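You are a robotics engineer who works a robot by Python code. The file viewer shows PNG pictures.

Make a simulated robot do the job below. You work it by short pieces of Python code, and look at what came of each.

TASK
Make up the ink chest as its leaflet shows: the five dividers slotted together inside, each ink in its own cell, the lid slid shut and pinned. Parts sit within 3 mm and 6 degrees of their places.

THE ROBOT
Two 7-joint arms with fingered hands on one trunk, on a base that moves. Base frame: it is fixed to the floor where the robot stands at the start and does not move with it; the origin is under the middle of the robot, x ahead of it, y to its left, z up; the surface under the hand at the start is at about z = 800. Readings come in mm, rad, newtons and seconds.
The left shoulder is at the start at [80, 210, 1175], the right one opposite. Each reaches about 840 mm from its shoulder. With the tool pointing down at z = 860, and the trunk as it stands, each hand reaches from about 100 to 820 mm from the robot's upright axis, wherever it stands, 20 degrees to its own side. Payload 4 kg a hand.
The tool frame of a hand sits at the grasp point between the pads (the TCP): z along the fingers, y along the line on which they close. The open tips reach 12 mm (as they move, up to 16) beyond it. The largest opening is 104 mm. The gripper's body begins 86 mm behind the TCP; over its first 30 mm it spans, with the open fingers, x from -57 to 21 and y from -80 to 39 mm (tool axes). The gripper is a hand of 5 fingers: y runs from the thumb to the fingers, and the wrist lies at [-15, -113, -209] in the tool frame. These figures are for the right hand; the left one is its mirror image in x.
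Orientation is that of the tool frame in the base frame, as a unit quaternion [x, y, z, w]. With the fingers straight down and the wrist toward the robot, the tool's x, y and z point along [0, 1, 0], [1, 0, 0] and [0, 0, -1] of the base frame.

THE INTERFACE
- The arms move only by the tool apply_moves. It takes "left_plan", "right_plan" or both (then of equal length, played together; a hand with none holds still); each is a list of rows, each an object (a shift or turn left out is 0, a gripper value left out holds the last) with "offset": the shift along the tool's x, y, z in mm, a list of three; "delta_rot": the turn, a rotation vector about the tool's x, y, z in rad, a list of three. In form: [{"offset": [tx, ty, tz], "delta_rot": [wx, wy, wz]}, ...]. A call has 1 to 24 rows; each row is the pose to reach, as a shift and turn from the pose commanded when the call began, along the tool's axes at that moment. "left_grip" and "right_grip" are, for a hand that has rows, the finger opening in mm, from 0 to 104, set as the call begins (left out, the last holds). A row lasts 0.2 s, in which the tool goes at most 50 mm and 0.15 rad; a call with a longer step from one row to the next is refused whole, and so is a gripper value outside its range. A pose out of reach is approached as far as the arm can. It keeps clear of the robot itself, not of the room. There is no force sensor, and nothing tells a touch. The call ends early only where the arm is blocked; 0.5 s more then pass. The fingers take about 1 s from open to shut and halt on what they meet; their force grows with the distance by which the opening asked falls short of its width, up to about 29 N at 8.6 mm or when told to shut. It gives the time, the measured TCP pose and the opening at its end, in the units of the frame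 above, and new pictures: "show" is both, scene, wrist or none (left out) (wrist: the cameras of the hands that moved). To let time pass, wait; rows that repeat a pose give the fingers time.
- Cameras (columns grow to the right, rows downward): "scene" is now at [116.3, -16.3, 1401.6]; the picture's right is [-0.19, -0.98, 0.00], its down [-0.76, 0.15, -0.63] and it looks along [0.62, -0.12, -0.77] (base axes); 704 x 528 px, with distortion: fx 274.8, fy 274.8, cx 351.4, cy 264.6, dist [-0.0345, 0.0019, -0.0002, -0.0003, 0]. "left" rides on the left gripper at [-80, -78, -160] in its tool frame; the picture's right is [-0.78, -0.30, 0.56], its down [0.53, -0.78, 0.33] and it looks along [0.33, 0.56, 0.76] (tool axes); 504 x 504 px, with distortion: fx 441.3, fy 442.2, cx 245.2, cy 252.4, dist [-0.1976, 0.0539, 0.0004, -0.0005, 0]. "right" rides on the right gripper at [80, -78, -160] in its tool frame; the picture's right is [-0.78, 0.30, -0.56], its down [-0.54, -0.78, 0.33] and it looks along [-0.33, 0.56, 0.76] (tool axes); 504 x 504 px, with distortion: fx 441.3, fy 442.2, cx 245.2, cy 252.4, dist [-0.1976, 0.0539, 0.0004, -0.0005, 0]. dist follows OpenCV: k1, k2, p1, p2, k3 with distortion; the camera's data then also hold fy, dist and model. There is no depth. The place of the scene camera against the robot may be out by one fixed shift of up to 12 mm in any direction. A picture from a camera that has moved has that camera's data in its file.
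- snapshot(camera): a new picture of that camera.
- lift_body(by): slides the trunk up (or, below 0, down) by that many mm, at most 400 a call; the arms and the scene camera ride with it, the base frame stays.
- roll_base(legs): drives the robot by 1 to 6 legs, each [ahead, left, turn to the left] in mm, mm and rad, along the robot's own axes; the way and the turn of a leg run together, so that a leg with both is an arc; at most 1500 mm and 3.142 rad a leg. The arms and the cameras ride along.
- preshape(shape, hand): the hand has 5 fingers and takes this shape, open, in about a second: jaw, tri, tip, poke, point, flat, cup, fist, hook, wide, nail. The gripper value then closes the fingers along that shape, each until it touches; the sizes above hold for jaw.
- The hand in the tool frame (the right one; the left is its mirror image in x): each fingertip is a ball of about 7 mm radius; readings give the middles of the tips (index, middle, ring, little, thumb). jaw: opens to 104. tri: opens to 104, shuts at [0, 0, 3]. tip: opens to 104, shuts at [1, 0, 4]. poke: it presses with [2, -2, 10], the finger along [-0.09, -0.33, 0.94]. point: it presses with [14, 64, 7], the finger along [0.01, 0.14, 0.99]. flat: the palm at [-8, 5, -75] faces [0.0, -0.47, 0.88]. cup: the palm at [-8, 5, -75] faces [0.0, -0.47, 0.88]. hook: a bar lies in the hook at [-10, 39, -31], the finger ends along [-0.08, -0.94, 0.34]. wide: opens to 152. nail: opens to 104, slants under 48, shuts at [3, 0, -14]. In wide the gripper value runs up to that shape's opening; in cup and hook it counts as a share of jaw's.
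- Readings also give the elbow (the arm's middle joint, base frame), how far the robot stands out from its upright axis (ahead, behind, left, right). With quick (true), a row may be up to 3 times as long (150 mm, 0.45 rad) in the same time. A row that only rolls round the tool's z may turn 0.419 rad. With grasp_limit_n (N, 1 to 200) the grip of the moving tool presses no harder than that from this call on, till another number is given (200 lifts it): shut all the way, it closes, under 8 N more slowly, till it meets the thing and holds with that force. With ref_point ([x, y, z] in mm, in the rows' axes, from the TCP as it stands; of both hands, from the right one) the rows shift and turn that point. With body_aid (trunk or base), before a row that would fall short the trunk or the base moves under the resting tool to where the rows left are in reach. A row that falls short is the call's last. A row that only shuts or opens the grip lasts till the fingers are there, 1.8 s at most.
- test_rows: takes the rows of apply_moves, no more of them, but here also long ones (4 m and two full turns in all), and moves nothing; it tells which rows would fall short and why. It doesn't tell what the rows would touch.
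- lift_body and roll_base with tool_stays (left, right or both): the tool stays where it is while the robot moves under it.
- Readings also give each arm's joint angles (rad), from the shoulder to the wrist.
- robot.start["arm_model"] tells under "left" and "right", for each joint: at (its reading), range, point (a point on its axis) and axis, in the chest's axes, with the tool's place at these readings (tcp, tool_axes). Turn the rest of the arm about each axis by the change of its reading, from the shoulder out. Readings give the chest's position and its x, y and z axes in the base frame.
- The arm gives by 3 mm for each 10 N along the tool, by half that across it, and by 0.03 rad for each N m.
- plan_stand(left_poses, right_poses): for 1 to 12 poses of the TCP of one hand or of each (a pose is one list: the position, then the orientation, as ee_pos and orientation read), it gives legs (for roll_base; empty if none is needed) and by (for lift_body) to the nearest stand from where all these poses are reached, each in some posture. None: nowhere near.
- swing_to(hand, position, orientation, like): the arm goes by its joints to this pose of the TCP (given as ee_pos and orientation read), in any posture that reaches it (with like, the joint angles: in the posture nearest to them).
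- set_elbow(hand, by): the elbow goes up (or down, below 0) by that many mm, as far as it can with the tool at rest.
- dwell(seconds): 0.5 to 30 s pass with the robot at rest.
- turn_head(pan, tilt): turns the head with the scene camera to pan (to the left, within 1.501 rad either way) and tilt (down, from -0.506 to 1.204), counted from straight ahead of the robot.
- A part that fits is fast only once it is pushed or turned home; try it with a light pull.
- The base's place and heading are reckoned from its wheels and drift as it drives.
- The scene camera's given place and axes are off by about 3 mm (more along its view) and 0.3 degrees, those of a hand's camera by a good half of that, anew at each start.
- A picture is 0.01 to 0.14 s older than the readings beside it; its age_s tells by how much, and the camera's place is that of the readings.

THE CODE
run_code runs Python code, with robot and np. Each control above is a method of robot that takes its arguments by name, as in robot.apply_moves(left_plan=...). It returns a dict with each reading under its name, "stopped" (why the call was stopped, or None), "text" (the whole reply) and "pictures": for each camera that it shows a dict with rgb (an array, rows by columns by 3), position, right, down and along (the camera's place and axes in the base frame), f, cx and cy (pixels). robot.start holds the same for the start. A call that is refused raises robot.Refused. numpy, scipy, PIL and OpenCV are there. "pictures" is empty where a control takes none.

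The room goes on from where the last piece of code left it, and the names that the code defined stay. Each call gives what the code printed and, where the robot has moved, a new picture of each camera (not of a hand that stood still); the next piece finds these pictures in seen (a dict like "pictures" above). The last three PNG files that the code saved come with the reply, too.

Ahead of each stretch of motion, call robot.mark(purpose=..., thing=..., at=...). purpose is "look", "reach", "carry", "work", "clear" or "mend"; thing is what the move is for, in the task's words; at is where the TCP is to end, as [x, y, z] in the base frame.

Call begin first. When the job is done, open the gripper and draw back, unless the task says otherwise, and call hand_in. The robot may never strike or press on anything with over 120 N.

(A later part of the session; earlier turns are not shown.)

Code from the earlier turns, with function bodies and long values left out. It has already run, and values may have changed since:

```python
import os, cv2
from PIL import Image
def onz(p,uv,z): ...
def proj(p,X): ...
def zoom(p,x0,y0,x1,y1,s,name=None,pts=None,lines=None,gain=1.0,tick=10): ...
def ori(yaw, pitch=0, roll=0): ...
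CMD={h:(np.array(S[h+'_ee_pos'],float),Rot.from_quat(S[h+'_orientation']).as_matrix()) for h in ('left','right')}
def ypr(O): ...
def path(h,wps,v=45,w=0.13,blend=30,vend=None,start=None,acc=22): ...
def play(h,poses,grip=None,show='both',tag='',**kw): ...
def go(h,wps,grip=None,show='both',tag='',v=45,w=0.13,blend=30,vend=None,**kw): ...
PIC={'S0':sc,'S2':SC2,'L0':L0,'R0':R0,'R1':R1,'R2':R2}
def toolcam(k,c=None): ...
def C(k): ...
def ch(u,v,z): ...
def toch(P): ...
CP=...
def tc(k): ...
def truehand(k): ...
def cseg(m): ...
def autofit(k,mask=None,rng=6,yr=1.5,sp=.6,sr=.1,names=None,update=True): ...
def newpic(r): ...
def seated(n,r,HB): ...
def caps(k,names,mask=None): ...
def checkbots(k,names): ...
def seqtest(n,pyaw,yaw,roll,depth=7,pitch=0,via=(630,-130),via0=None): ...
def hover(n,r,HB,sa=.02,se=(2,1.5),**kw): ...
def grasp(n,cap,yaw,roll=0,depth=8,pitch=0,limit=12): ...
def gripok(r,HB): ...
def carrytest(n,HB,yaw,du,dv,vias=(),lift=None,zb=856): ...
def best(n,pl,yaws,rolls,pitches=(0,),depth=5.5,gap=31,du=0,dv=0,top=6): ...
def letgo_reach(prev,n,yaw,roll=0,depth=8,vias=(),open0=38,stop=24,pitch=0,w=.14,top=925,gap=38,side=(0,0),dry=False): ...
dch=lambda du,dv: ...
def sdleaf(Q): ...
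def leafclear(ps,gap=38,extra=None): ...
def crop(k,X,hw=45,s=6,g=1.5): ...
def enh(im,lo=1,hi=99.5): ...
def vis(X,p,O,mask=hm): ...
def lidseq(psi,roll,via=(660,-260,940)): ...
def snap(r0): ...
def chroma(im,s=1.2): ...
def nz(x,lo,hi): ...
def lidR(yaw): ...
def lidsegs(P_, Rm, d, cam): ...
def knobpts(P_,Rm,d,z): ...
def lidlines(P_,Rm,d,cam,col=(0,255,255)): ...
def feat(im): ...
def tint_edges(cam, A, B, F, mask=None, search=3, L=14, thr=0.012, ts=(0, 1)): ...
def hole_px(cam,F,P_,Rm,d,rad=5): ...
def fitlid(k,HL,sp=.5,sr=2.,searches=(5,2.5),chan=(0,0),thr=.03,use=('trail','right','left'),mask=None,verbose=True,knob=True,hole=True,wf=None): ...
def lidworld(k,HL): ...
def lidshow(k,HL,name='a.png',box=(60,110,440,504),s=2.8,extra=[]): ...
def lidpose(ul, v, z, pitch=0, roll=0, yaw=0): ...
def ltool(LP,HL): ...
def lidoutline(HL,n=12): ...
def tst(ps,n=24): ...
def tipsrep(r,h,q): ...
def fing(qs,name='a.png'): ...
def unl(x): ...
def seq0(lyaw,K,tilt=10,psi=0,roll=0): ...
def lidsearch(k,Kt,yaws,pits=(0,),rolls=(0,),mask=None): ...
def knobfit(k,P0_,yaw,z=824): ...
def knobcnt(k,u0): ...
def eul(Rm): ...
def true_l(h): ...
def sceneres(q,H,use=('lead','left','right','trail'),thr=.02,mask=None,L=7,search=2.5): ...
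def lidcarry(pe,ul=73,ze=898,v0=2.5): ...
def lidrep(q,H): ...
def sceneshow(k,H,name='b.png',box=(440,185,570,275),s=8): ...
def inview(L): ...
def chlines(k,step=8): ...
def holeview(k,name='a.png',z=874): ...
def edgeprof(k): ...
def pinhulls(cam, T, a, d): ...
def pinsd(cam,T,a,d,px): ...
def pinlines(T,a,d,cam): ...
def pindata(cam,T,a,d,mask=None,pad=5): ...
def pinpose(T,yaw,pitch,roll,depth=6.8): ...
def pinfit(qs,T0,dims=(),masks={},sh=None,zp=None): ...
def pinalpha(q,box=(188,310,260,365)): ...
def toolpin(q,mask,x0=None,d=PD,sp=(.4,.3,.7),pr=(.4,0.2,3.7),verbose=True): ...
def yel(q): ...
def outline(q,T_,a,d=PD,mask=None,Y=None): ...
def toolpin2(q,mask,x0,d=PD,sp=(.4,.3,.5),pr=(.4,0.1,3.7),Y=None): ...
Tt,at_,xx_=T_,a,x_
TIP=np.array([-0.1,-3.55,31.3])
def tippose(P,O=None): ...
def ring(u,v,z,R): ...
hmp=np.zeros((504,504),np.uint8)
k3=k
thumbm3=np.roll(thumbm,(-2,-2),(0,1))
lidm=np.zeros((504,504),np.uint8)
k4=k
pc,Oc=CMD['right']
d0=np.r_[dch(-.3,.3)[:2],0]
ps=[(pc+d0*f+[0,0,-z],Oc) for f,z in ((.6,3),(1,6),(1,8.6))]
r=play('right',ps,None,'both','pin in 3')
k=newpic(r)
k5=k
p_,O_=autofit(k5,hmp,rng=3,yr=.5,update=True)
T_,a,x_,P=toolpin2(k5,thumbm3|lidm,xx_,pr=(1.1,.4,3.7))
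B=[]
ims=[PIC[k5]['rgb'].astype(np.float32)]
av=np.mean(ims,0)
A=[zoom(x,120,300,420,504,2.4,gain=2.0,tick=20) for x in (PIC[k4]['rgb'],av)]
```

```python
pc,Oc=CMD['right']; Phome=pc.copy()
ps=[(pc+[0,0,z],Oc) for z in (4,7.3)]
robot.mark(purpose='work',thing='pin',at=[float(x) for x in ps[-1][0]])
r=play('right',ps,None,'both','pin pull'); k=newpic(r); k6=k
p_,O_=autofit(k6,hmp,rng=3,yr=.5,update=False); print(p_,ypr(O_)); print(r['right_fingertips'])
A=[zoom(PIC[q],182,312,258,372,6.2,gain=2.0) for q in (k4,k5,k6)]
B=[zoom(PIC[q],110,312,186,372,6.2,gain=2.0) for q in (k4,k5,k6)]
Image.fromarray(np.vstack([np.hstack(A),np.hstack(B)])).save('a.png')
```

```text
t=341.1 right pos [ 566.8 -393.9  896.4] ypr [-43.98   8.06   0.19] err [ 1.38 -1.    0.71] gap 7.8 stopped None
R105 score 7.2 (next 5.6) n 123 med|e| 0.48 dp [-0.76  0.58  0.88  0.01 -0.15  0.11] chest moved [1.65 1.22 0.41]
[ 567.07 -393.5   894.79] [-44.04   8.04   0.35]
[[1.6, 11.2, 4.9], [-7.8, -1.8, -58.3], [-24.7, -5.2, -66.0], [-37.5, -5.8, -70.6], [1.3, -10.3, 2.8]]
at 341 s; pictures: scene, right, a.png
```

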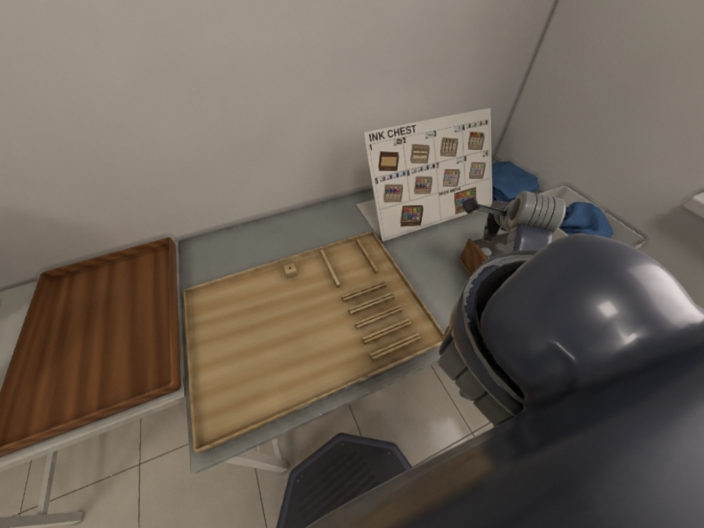

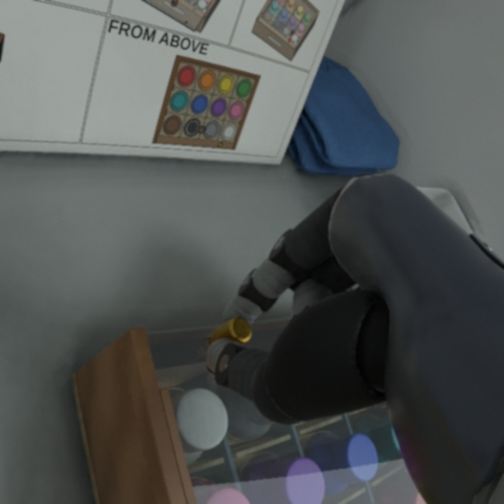

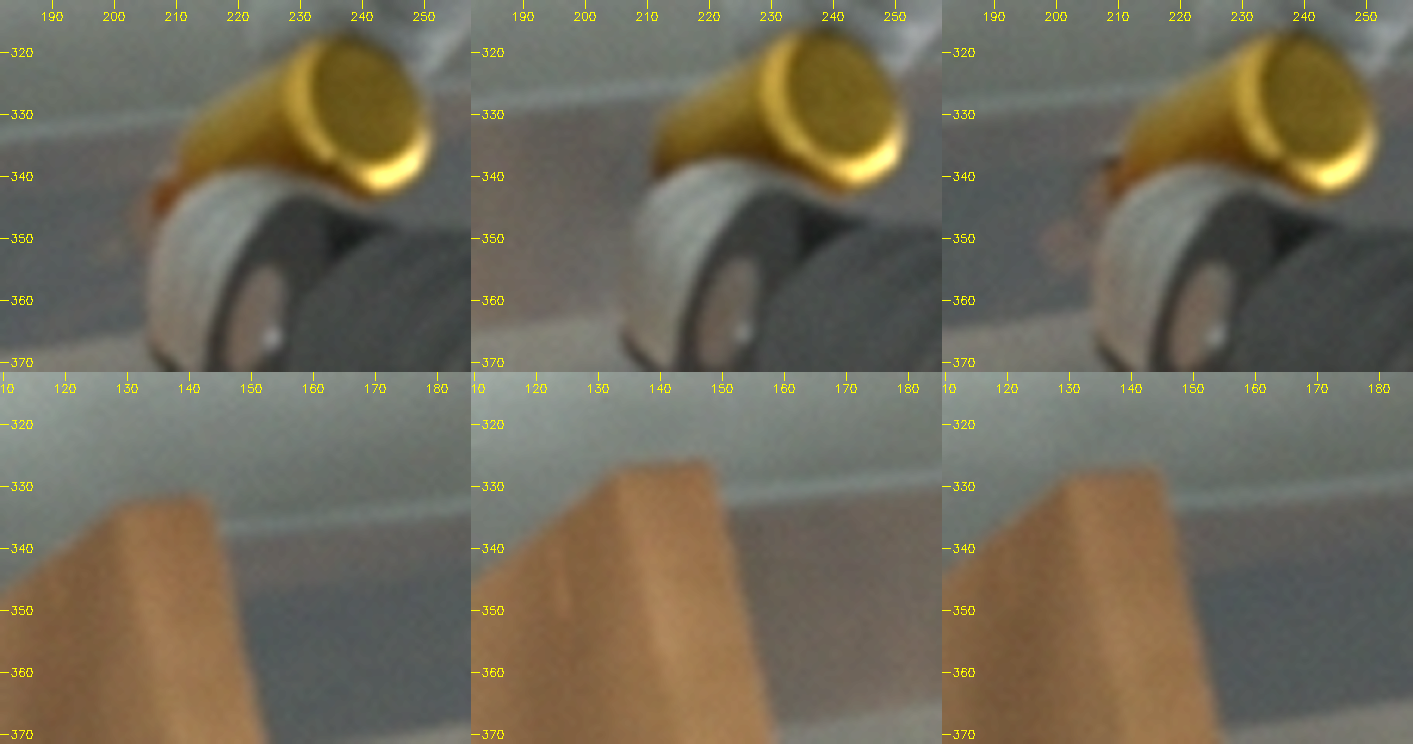

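```python
pc,Oc=CMD['right']
ps=[(pc+np.r_[dch(.3,0)[:2],-3.3],Oc)]
robot.mark(purpose='work',thing='pin',at=[float(x) for x in ps[-1][0]])
r=play('right',ps,None,None,'pin seat')
pc,Oc=CMD['right']
robot.mark(purpose='clear',thing='pin',at=[float(x) for x in pc+[0,0,20]])
r=play('right',[(pc,Oc)],22,'both','pin release'); k=newpic(r); k7=k
print(r['right_fingertips'])
A=[zoom(PIC[q],182,305,262,385,8.5,gain=2.0) for q in (k5,k7)]
Image.fromarray(np.hstack(A)).save('a.png')
```

```text
t=341.7 right pos [ 566.5 -393.6  893. ] ypr [-43.97   8.12   0.04] err [ 0.78 -0.65  0.61] gap 7.9 stopped None
t=343.2 right pos [ 566.  -393.2  893.8] ypr [-43.98   8.06   0.19] err [ 0.28 -0.25  1.41] gap 22.4 stopped None
[[-0.1, 18.0, 4.8], [-7.3, -3.5, -50.3], [-24.5, -7.3, -55.6], [-36.8, -8.7, -62.3], [-0.1, -19.9, 3.1]]
at 343 s; pictures: scene, right, a.png
```

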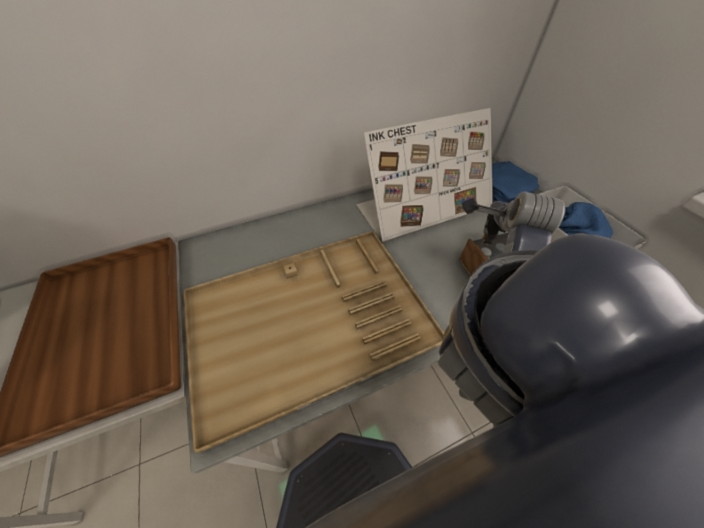

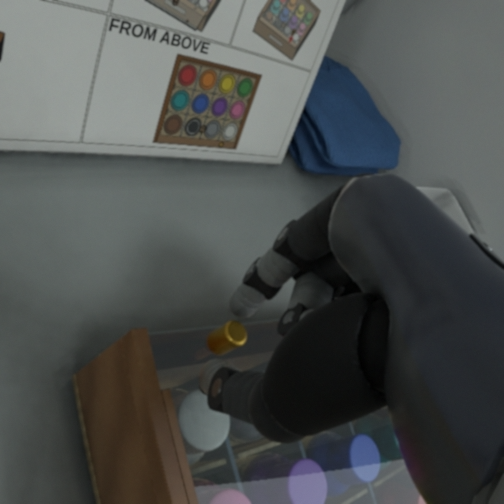

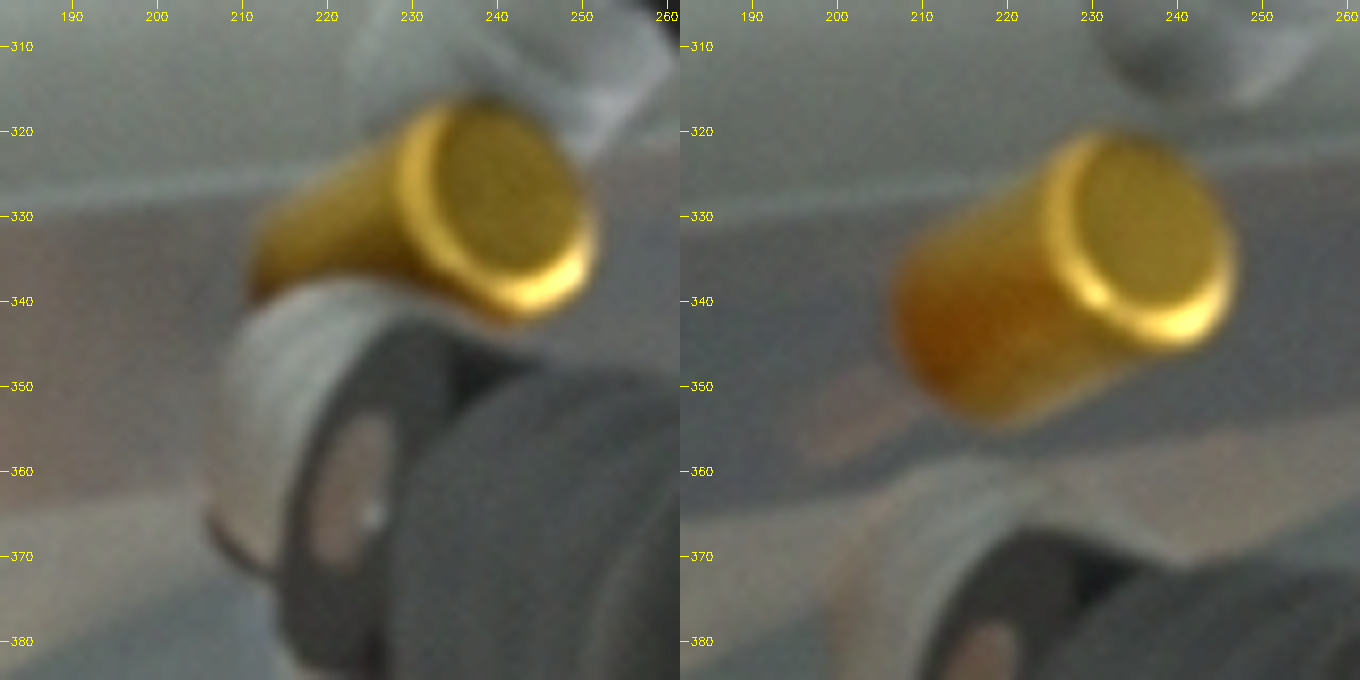

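```python
hmq=np.zeros((504,504),np.uint8)
cv2.fillPoly(hmq,[np.array([[195,375],[200,320],[228,300],[270,225],[335,175],[370,168],[400,172],[504,235],[504,504],[412,504],[384,412],[300,447],[270,445],[245,425],[205,412]])],1)
p_,O_=autofit(k7,hmq,rng=3,yr=.5,update=True); print(p_,ypr(O_))
ims=[PIC[k7]['rgb'].astype(np.float32)]
for i in range(5): ims.append(robot.snapshot(camera='right')['pictures']['right']['rgb'].astype(np.float32))
av7=np.mean(ims,0)
im=(av7/255)**2.2; Y7=im[...,0]-.9*im[...,2]
lm=np.zeros((504,504),np.uint8); lm[330:380,180:205]=1
T_,a,x_,P=toolpin2(k7,lm,[.5,1,0,0,-.14],pr=(0,0,6.5),sp=(5,5,5),Y=Y7); print('free fit: top',toch(p_+O_@T_).round(2))
c_=C(k7); u=proj(tc(k7),T_)
for z in (892,893,894,895,896,897): print(z,toch(onz(c_,u,z)).round(2))
A=zoom({**c_,'rgb':av7},188,312,258,368,10,gain=2,tick=5)
B=zoom({**c_,'rgb':av7},188,312,258,368,10,gain=2,tick=5,lines=[(ring(80.65,60.8,878,5.55),(255,0,0)),(ring(80.65,60.8,894,5.55),(0,255,255)),(ring(80.65,60.8,874,4.4),(255,255,0)),(ring(80.65,60.8,874,3),(0,255,0)),(ring(80.65,60.8,859,3),(0,255,0))])
Image.fromarray(np.hstack([A,B])).save('a.png')
```

```text
R106 score 6.4 (next 4.6) n 110 med|e| 0.54 dp [-0.28  0.22  0.34  0.04 -0.06  0.07] chest moved [0.21 1.89 0.5 ]
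[ 566.21 -393.05  893.19] [-43.97   8.09   0.28]
R106 top [ 1.63 -0.37 -2.43] axis [ -0.1 -14.6  98.9] tip [ 1.6  -5.48 32.19] grip [ 1.62 -1.36  4.29] fat 0.30 rms 0.60 tip px [195.3 354.4] top px [236.8 331.9]
free fit: top [ 79.59  62.13 895.56]
892 [ 80.46  59.18 892.  ]
893 [ 80.21  60.01 893.  ]
894 [ 79.97  60.84 894.  ]
895 [ 79.72  61.66 895.  ]
896 [ 79.48  62.49 896.  ]
897 [ 79.23  63.32 897.  ]
at 343 s; pictures: a.png
```

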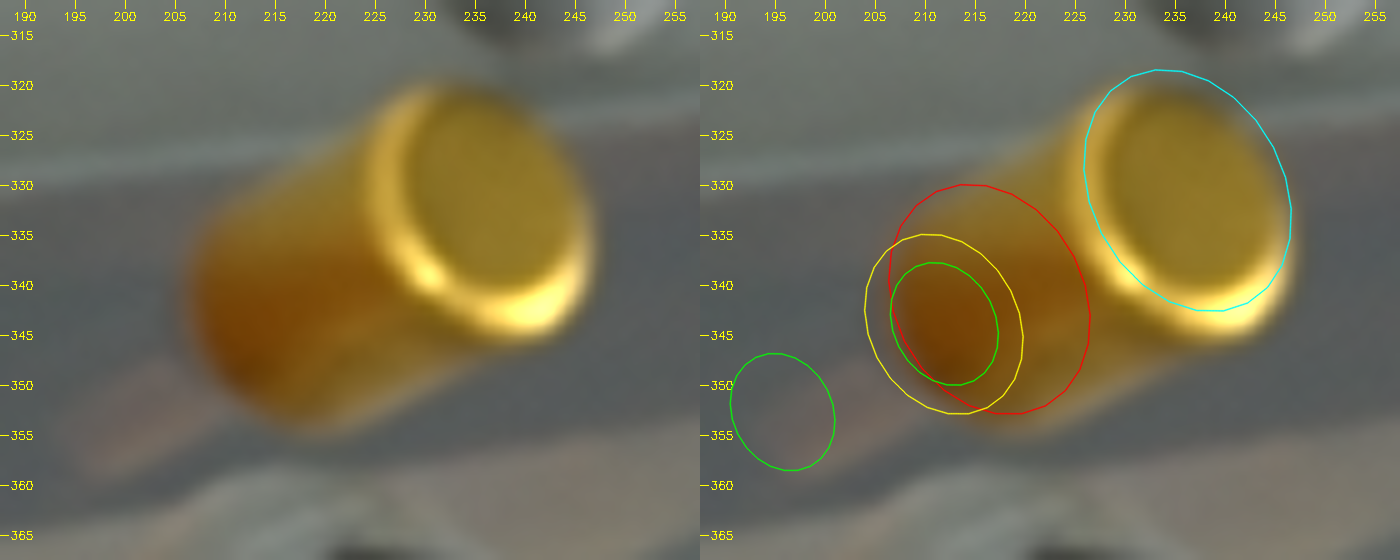

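```python
pc,Oc=CMD['right']
p_,O_=truehand(k7)
mid=O_@np.array([1.0,0,3.5]); cur=p_+mid; want=ch(80.3,60.8,0); dxy=np.r_[(want-cur)[:2],0]; print('lateral correction',dxy)
up=pc+dxy+[0,0,19.5]
robot.mark(purpose='work',thing='pin',at=[float(x) for x in up-[0,0,13.5]])
r=play('right',[(pc+[0,0,9],Oc),(up,Oc)],None,None,'pin over')
r=play('right',[(up-[0,0,z],Oc) for z in (.5,2.5,6,10,13.5)],0,'both','pin press',grasp_limit_n=15); k=newpic(r); k8=k
print(r['right_fingertips'])
A=[zoom(PIC[q],165,300,265,400,7,gain=2.0) for q in (k7,k8)]
Image.fromarray(np.hstack(A)).save('a.png')
```

```text
lateral correction [ 0.06 -0.16  0.  ]
t=344.1 right pos [ 565.9 -394.6  911.8] ypr [-43.98   8.06   0.19] err [ 0.13 -1.5  -0.09] gap 22.0 stopped None
t=346.2 right pos [ 566.5 -394.3  904.2] ypr [-44.07   8.74   0.04] err [ 0.73 -1.2   5.81] gap 0.0 stopped None
[[2.0, 3.4, 4.3], [-8.3, -2.9, -56.1], [-25.1, -5.7, -63.4], [-36.3, -7.1, -69.2], [-1.8, -5.6, 3.1]]
at 346 s; pictures: scene, right, a.png
```

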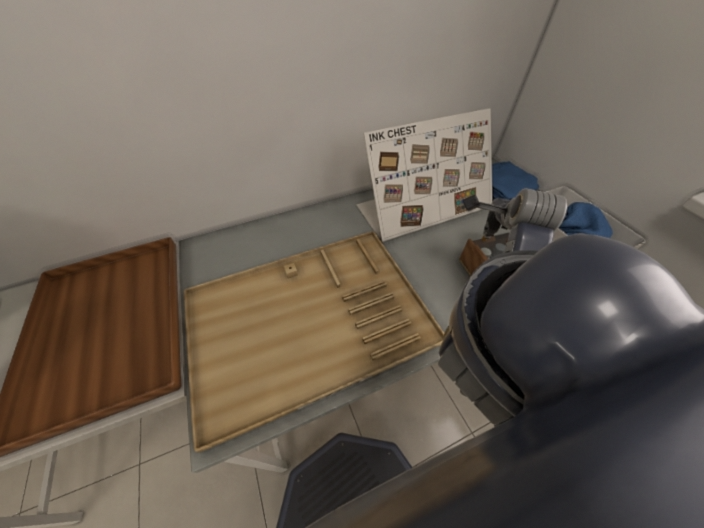

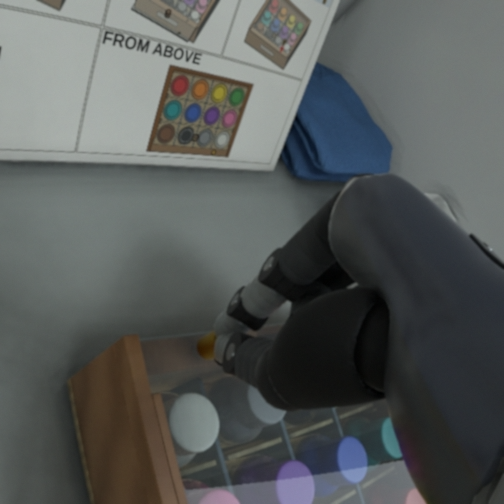

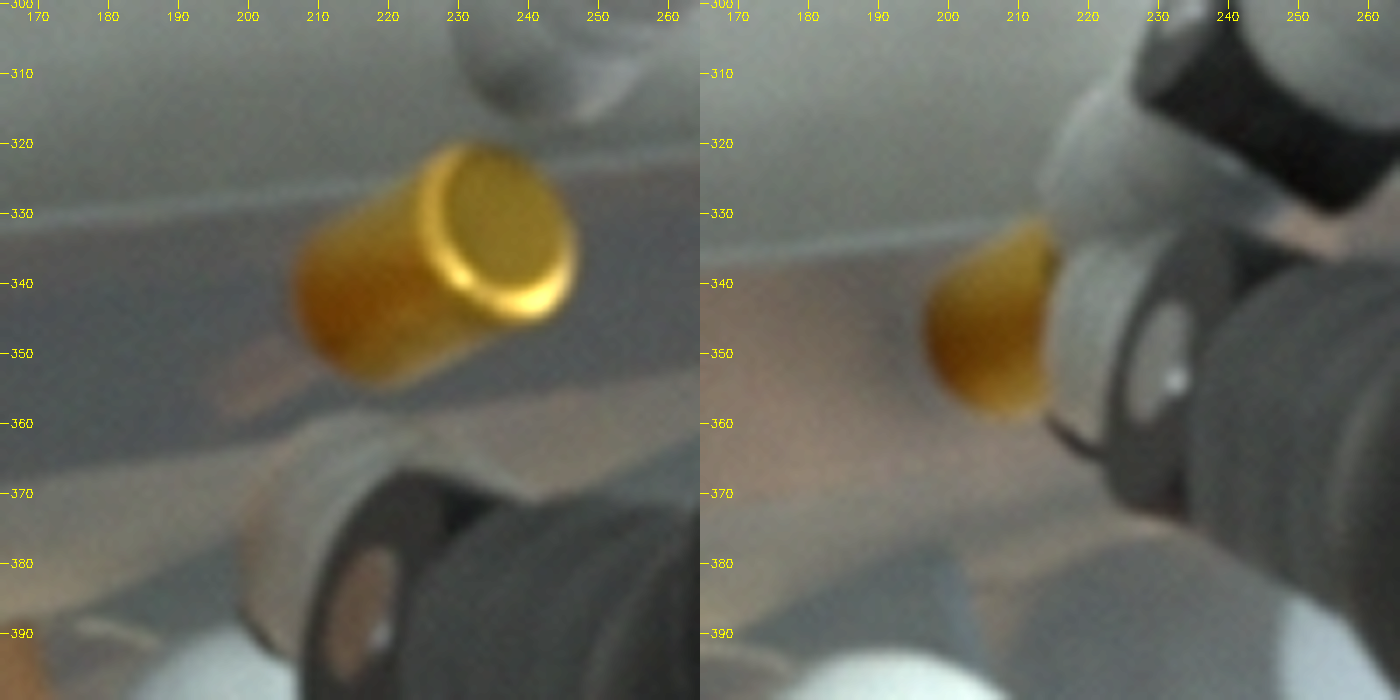

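```python
pc,Oc=CMD['right']
def camat(p,O):
    q=toolcam('R'); c_=dict(q); c_['position']=p+O@q['position']
    for n in ('right','down','along'): c_[n]=O@q[n]
    return c_
cor=np.array([ch(88,100,880),ch(88,-100,880),ch(-79,-100,880),ch(-79,100,880),ch(80.5,60.5,894)])
for p,y in (((520,-330,1020),-44),((500,-280,1020),-55),((520,-230,1020),-65),((480,-250,1000),-60),((500,-200,1000),-70),((450,-280,1000),-60)):
    O=ori(y,8,0); p=np.array(p,float)
    print(p,y,proj(camat(p,O),cor).round(0).tolist(),tst(path('right',[(pc+[0,0,40],Oc),(p,O)],45,.13,30,None)))
```

```text
[ 520. -330. 1020.] -44 [[120.0, 306.0], [303.0, 295.0], [357.0, 458.0], [174.0, 543.0], [177.0, 306.0]] every row is in reach
[ 500. -280. 1020.] -55 [[144.0, 260.0], [296.0, 230.0], [364.0, 369.0], [229.0, 460.0], [194.0, 253.0]] every row is in reach
[ 520. -230. 1020.] -65 [[177.0, 246.0], [299.0, 197.0], [374.0, 316.0], [280.0, 413.0], [221.0, 233.0]] every row is in reach
[ 480. -250. 1000.] -60 [[157.0, 212.0], [297.0, 183.0], [371.0, 313.0], [255.0, 400.0], [206.0, 203.0]] every row is in reach
[ 500. -200. 1000.] -70 [[181.0, 195.0], [292.0, 148.0], [373.0, 261.0], [293.0, 353.0], [223.0, 181.0]] every row is in reach
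[ 450. -280. 1000.] -60 [[109.0, 192.0], [268.0, 167.0], [345.0, 303.0], [208.0, 390.0], [161.0, 183.0]] every row is in reach
at 346 s; pictures: scene
```

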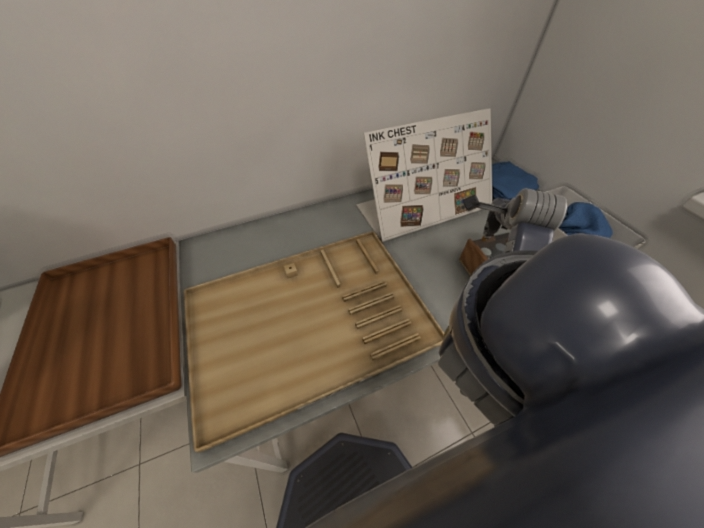

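```python
pc,Oc=CMD['right']; F=np.array([465.,-285,1005])
robot.mark(purpose='clear',thing='pin',at=[float(x) for x in F])
r=play('right',[(pc+[0,0,8],Oc),(pc+[0,0,26],Oc)],None,None,'pin off')
r=go('right',[(pc+[-8,8,62],Oc),(F,ori(-56,8,0))],grip=104,show='both',tag='retreat',blend=25); k=newpic(r); k9=k
ims=[PIC[k9]['rgb'].astype(np.float32)]+[robot.snapshot(camera='right')['pictures']['right']['rgb'].astype(np.float32) for i in range(3)]
av9=np.mean(ims,0)
zoom(av9,70,150,390,450,4,'a.png',gain=1.7,tick=0);
```

```text
t=347.1 right pos [ 567.2 -392.1  923.4] ypr [-43.98   8.16   0.15] err [ 1.43  1.   -0.99] gap 0.0 stopped None
t=351.7 right pos [ 465.9 -284.4 1007.2] ypr [-55.71   8.38  -0.07] err [0.9 0.6 2.2] gap 93.0 stopped None
at 353 s; pictures: scene, right, a.png
```

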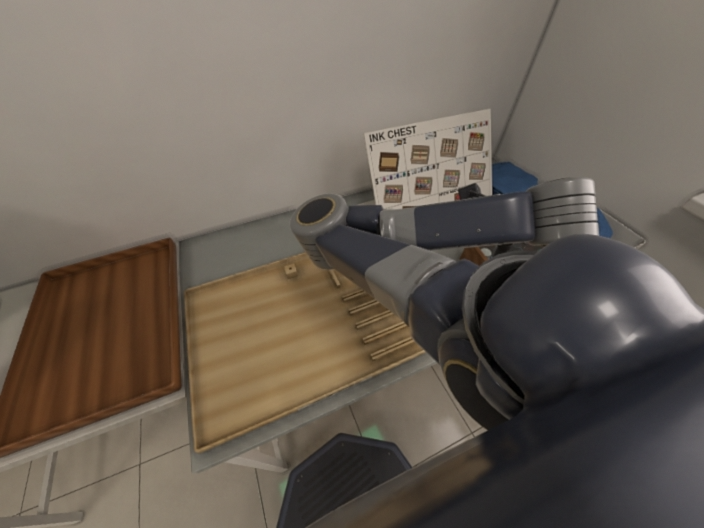

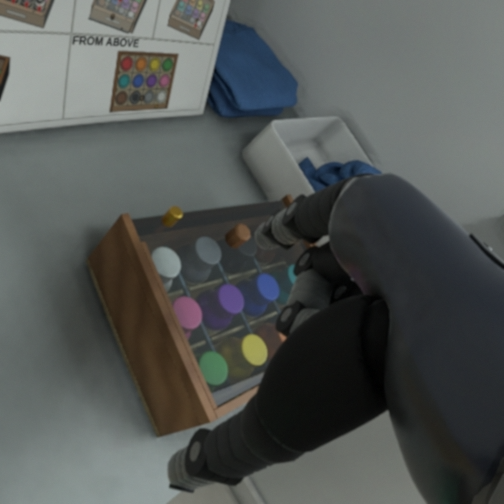

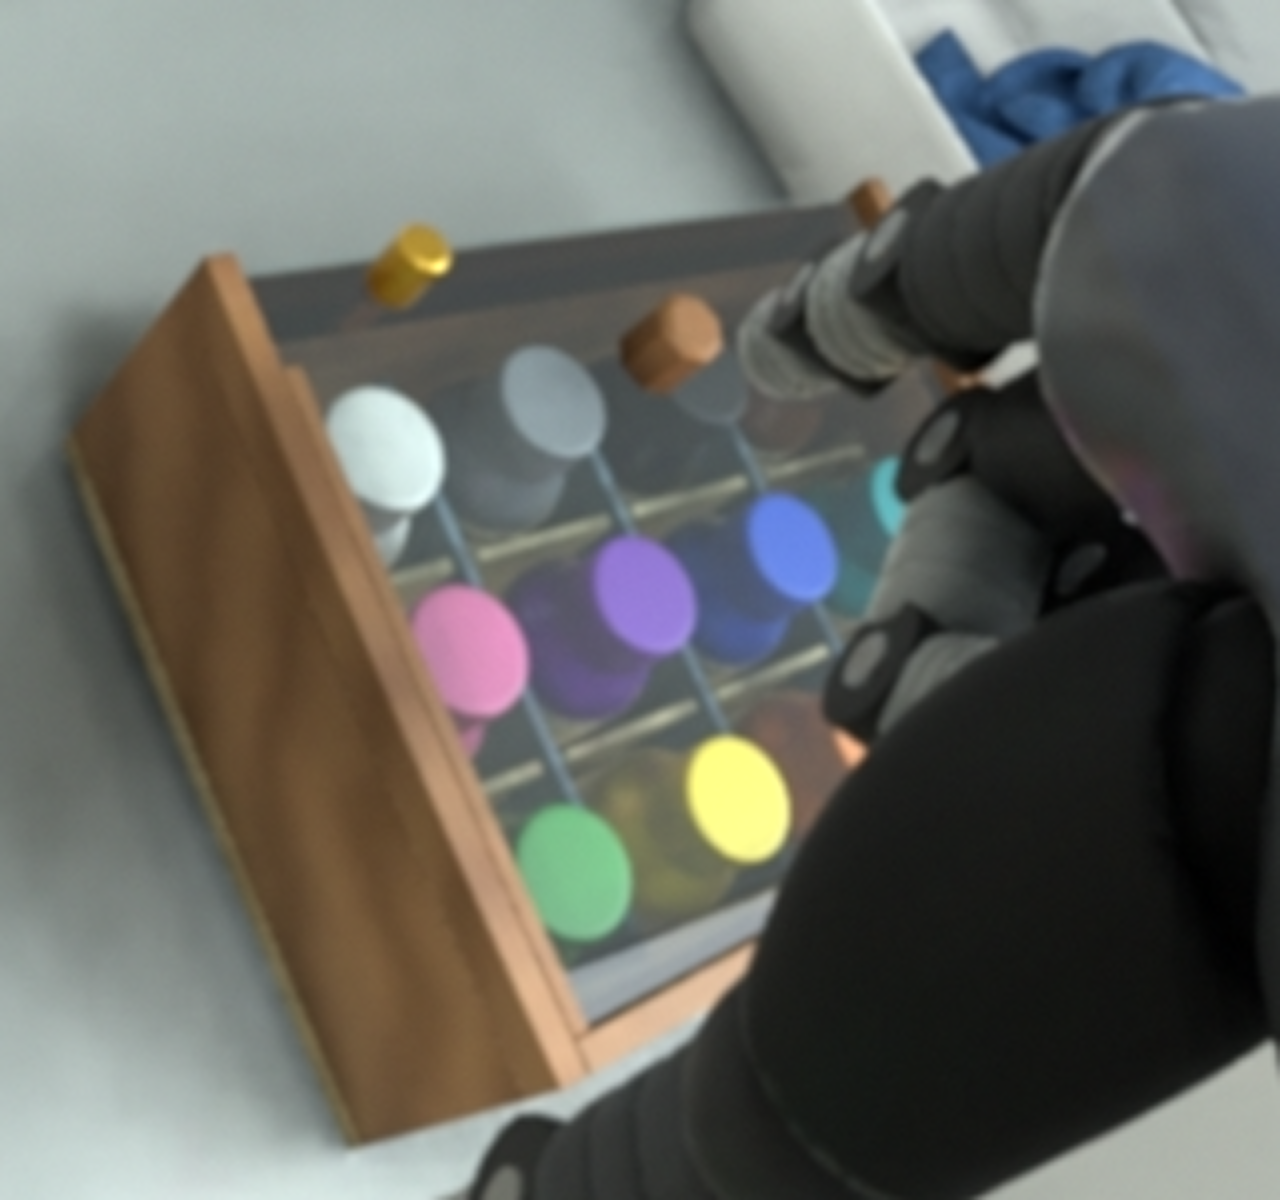

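```python
print(r['text'])
hmr=np.zeros((504,504),np.uint8)
cv2.fillPoly(hmr,[np.array([[160,504],[165,445],[200,420],[250,395],[275,335],[272,300],[252,235],[295,190],[370,168],[504,235],[504,504]])],1)
CPb=dict(CP)
p_,O_=autofit(k9,hmr,rng=6,yr=1,update=True)
c_=C(k9)
A=zoom({**c_,'rgb':av9},145,195,200,245,12,gain=1.9,tick=10,lines=[(ring(80.6,60.5,878,5.55),(255,0,0)),(ring(80.6,60.5,894,5.55),(0,255,255))])
s0=PIC['S99']['rgb']; s1=r['pictures']['scene']['rgb']
Image.fromarray(A).save('a.png')
d=np.abs(cv2.GaussianBlur(s0.astype(np.float32)/s0.mean(),(0,0),1)-cv2.GaussianBlur(s1.astype(np.float32)/s1.mean(),(0,0),1)).mean(2)
Image.fromarray(np.hstack([s1,np.dstack([np.clip(d*500,0,255).astype(np.uint8)]*3)])).save('b.png')
try: caps(k9,['white','grey','pink','purple','blue','green','yellow'],hmr)
except Exception as e: print('caps',e)
```

```text
time: 351.7
left_ee_pos: [457.9, 576.1, 1140.3]
left_orientation: [0.573, 0.82, -0.001, -0.001]
left_finger_gap: 103.8
left_shape: jaw
left_fingertips: [[-5.8, 57.9, 2.8], [11.3, 60.0, 4.0], [27.5, 59.6, 0.7], [43.2, 57.3, -18.5], [0.1, -58.2, 2.1]]
left_joint angles: [1.552, 1.641, -0.784, 2.033, 1.585, -1.733, 0.653]
left_elbow: [132.6, 682.5, 1179.3]
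right_ee_pos: [465.9, -284.4, 1007.2]
right_orientation: [0.953, 0.294, 0.021, 0.07]
right_finger_gap: 93.0
right_shape: tip
right_fingertips: [[0.2, 57.9, 1.7], [-7.9, -4.2, -47.2], [-25.3, -7.5, -56.0], [-35.2, -7.6, -62.1], [0.7, -59.0, 1.9]]
right_joint angles: [0.031, 1.328, 1.323, 2.388, -0.841, -1.592, -1.096]
right_elbow: [556.8, 37.0, 1092.7]
right joints allow a turn about the tool's z of: [3.84, -1.571]
trunk travel left (down, up): [-546.0, 294.0]
robot x, y, heading: [156.0, 171.9, 0.177]
stands out: [445.0, 270.0, 575.0, 565.0]
chest position: [157.7, 169.2, 1172.3]
chest axes: [[0.984, 0.178, -0.0018], [-0.178, 0.984, -0.0005], [0.0016, 0.0008, 1.0]]
head pan, tilt: [-0.621, 0.881]
R108 score 10.1 (next 8.6) n 203 med|e| 0.25 dp [-0.5   0.37  0.56 -0.08 -0.14  0.02] chest moved [ 0.25 -0.18 -0.08]
{'white': [-2.2, -0.1, np.float64(0.16)], 'grey': None, 'pink': [0.6, 0.9, np.float64(0.17)], 'purple': [0.3, -0.3, np.float64(0.16)], 'blue': [-0.2, -1.6, np.float64(0.12)], 'green': [0.4, -0.3, np.float64(0.27)], 'yellow': [-0.2, -0.1, np.float64(0.04)]}
at 353 s; pictures: a.png, b.png
```

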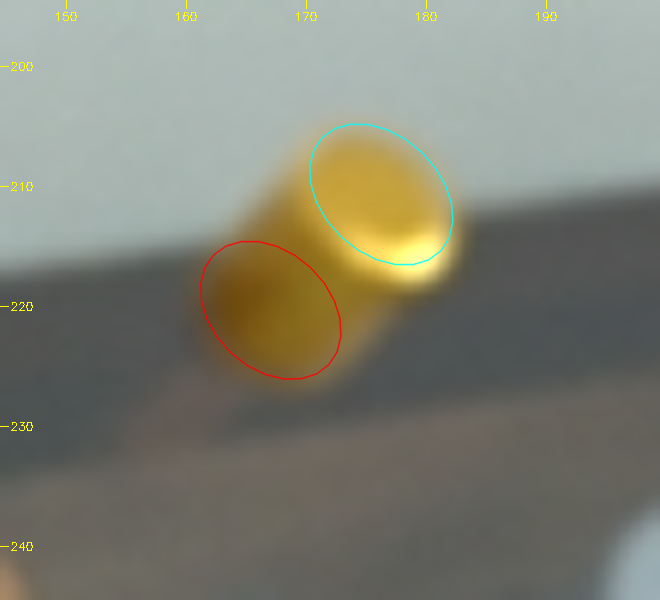

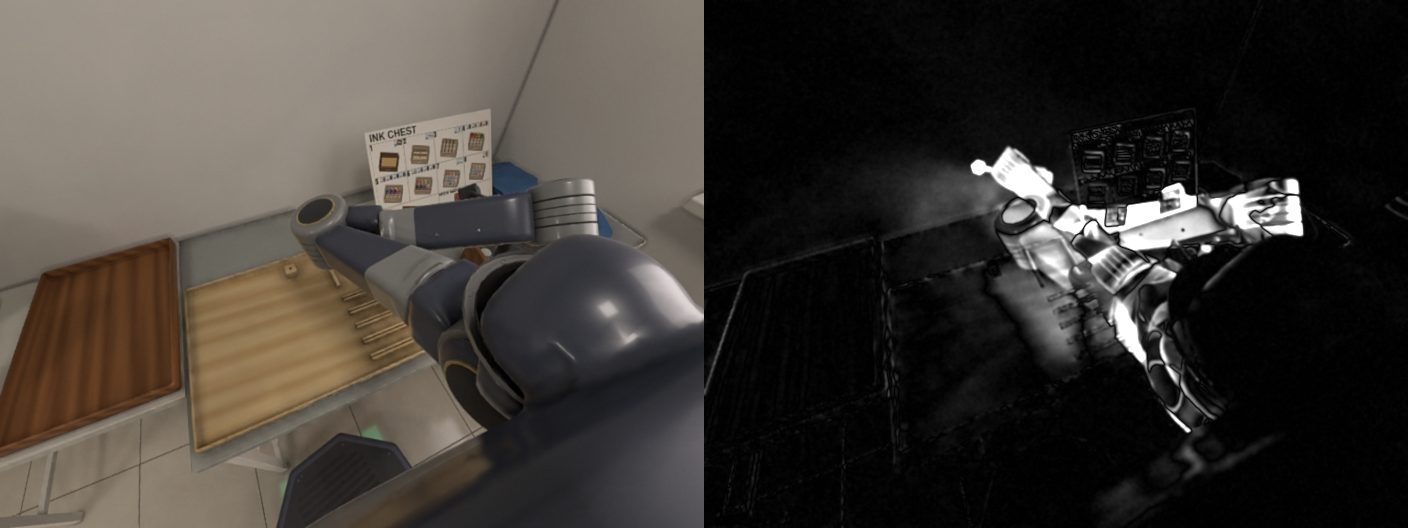

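Request:
hand_in()

```text
Handed in.
```

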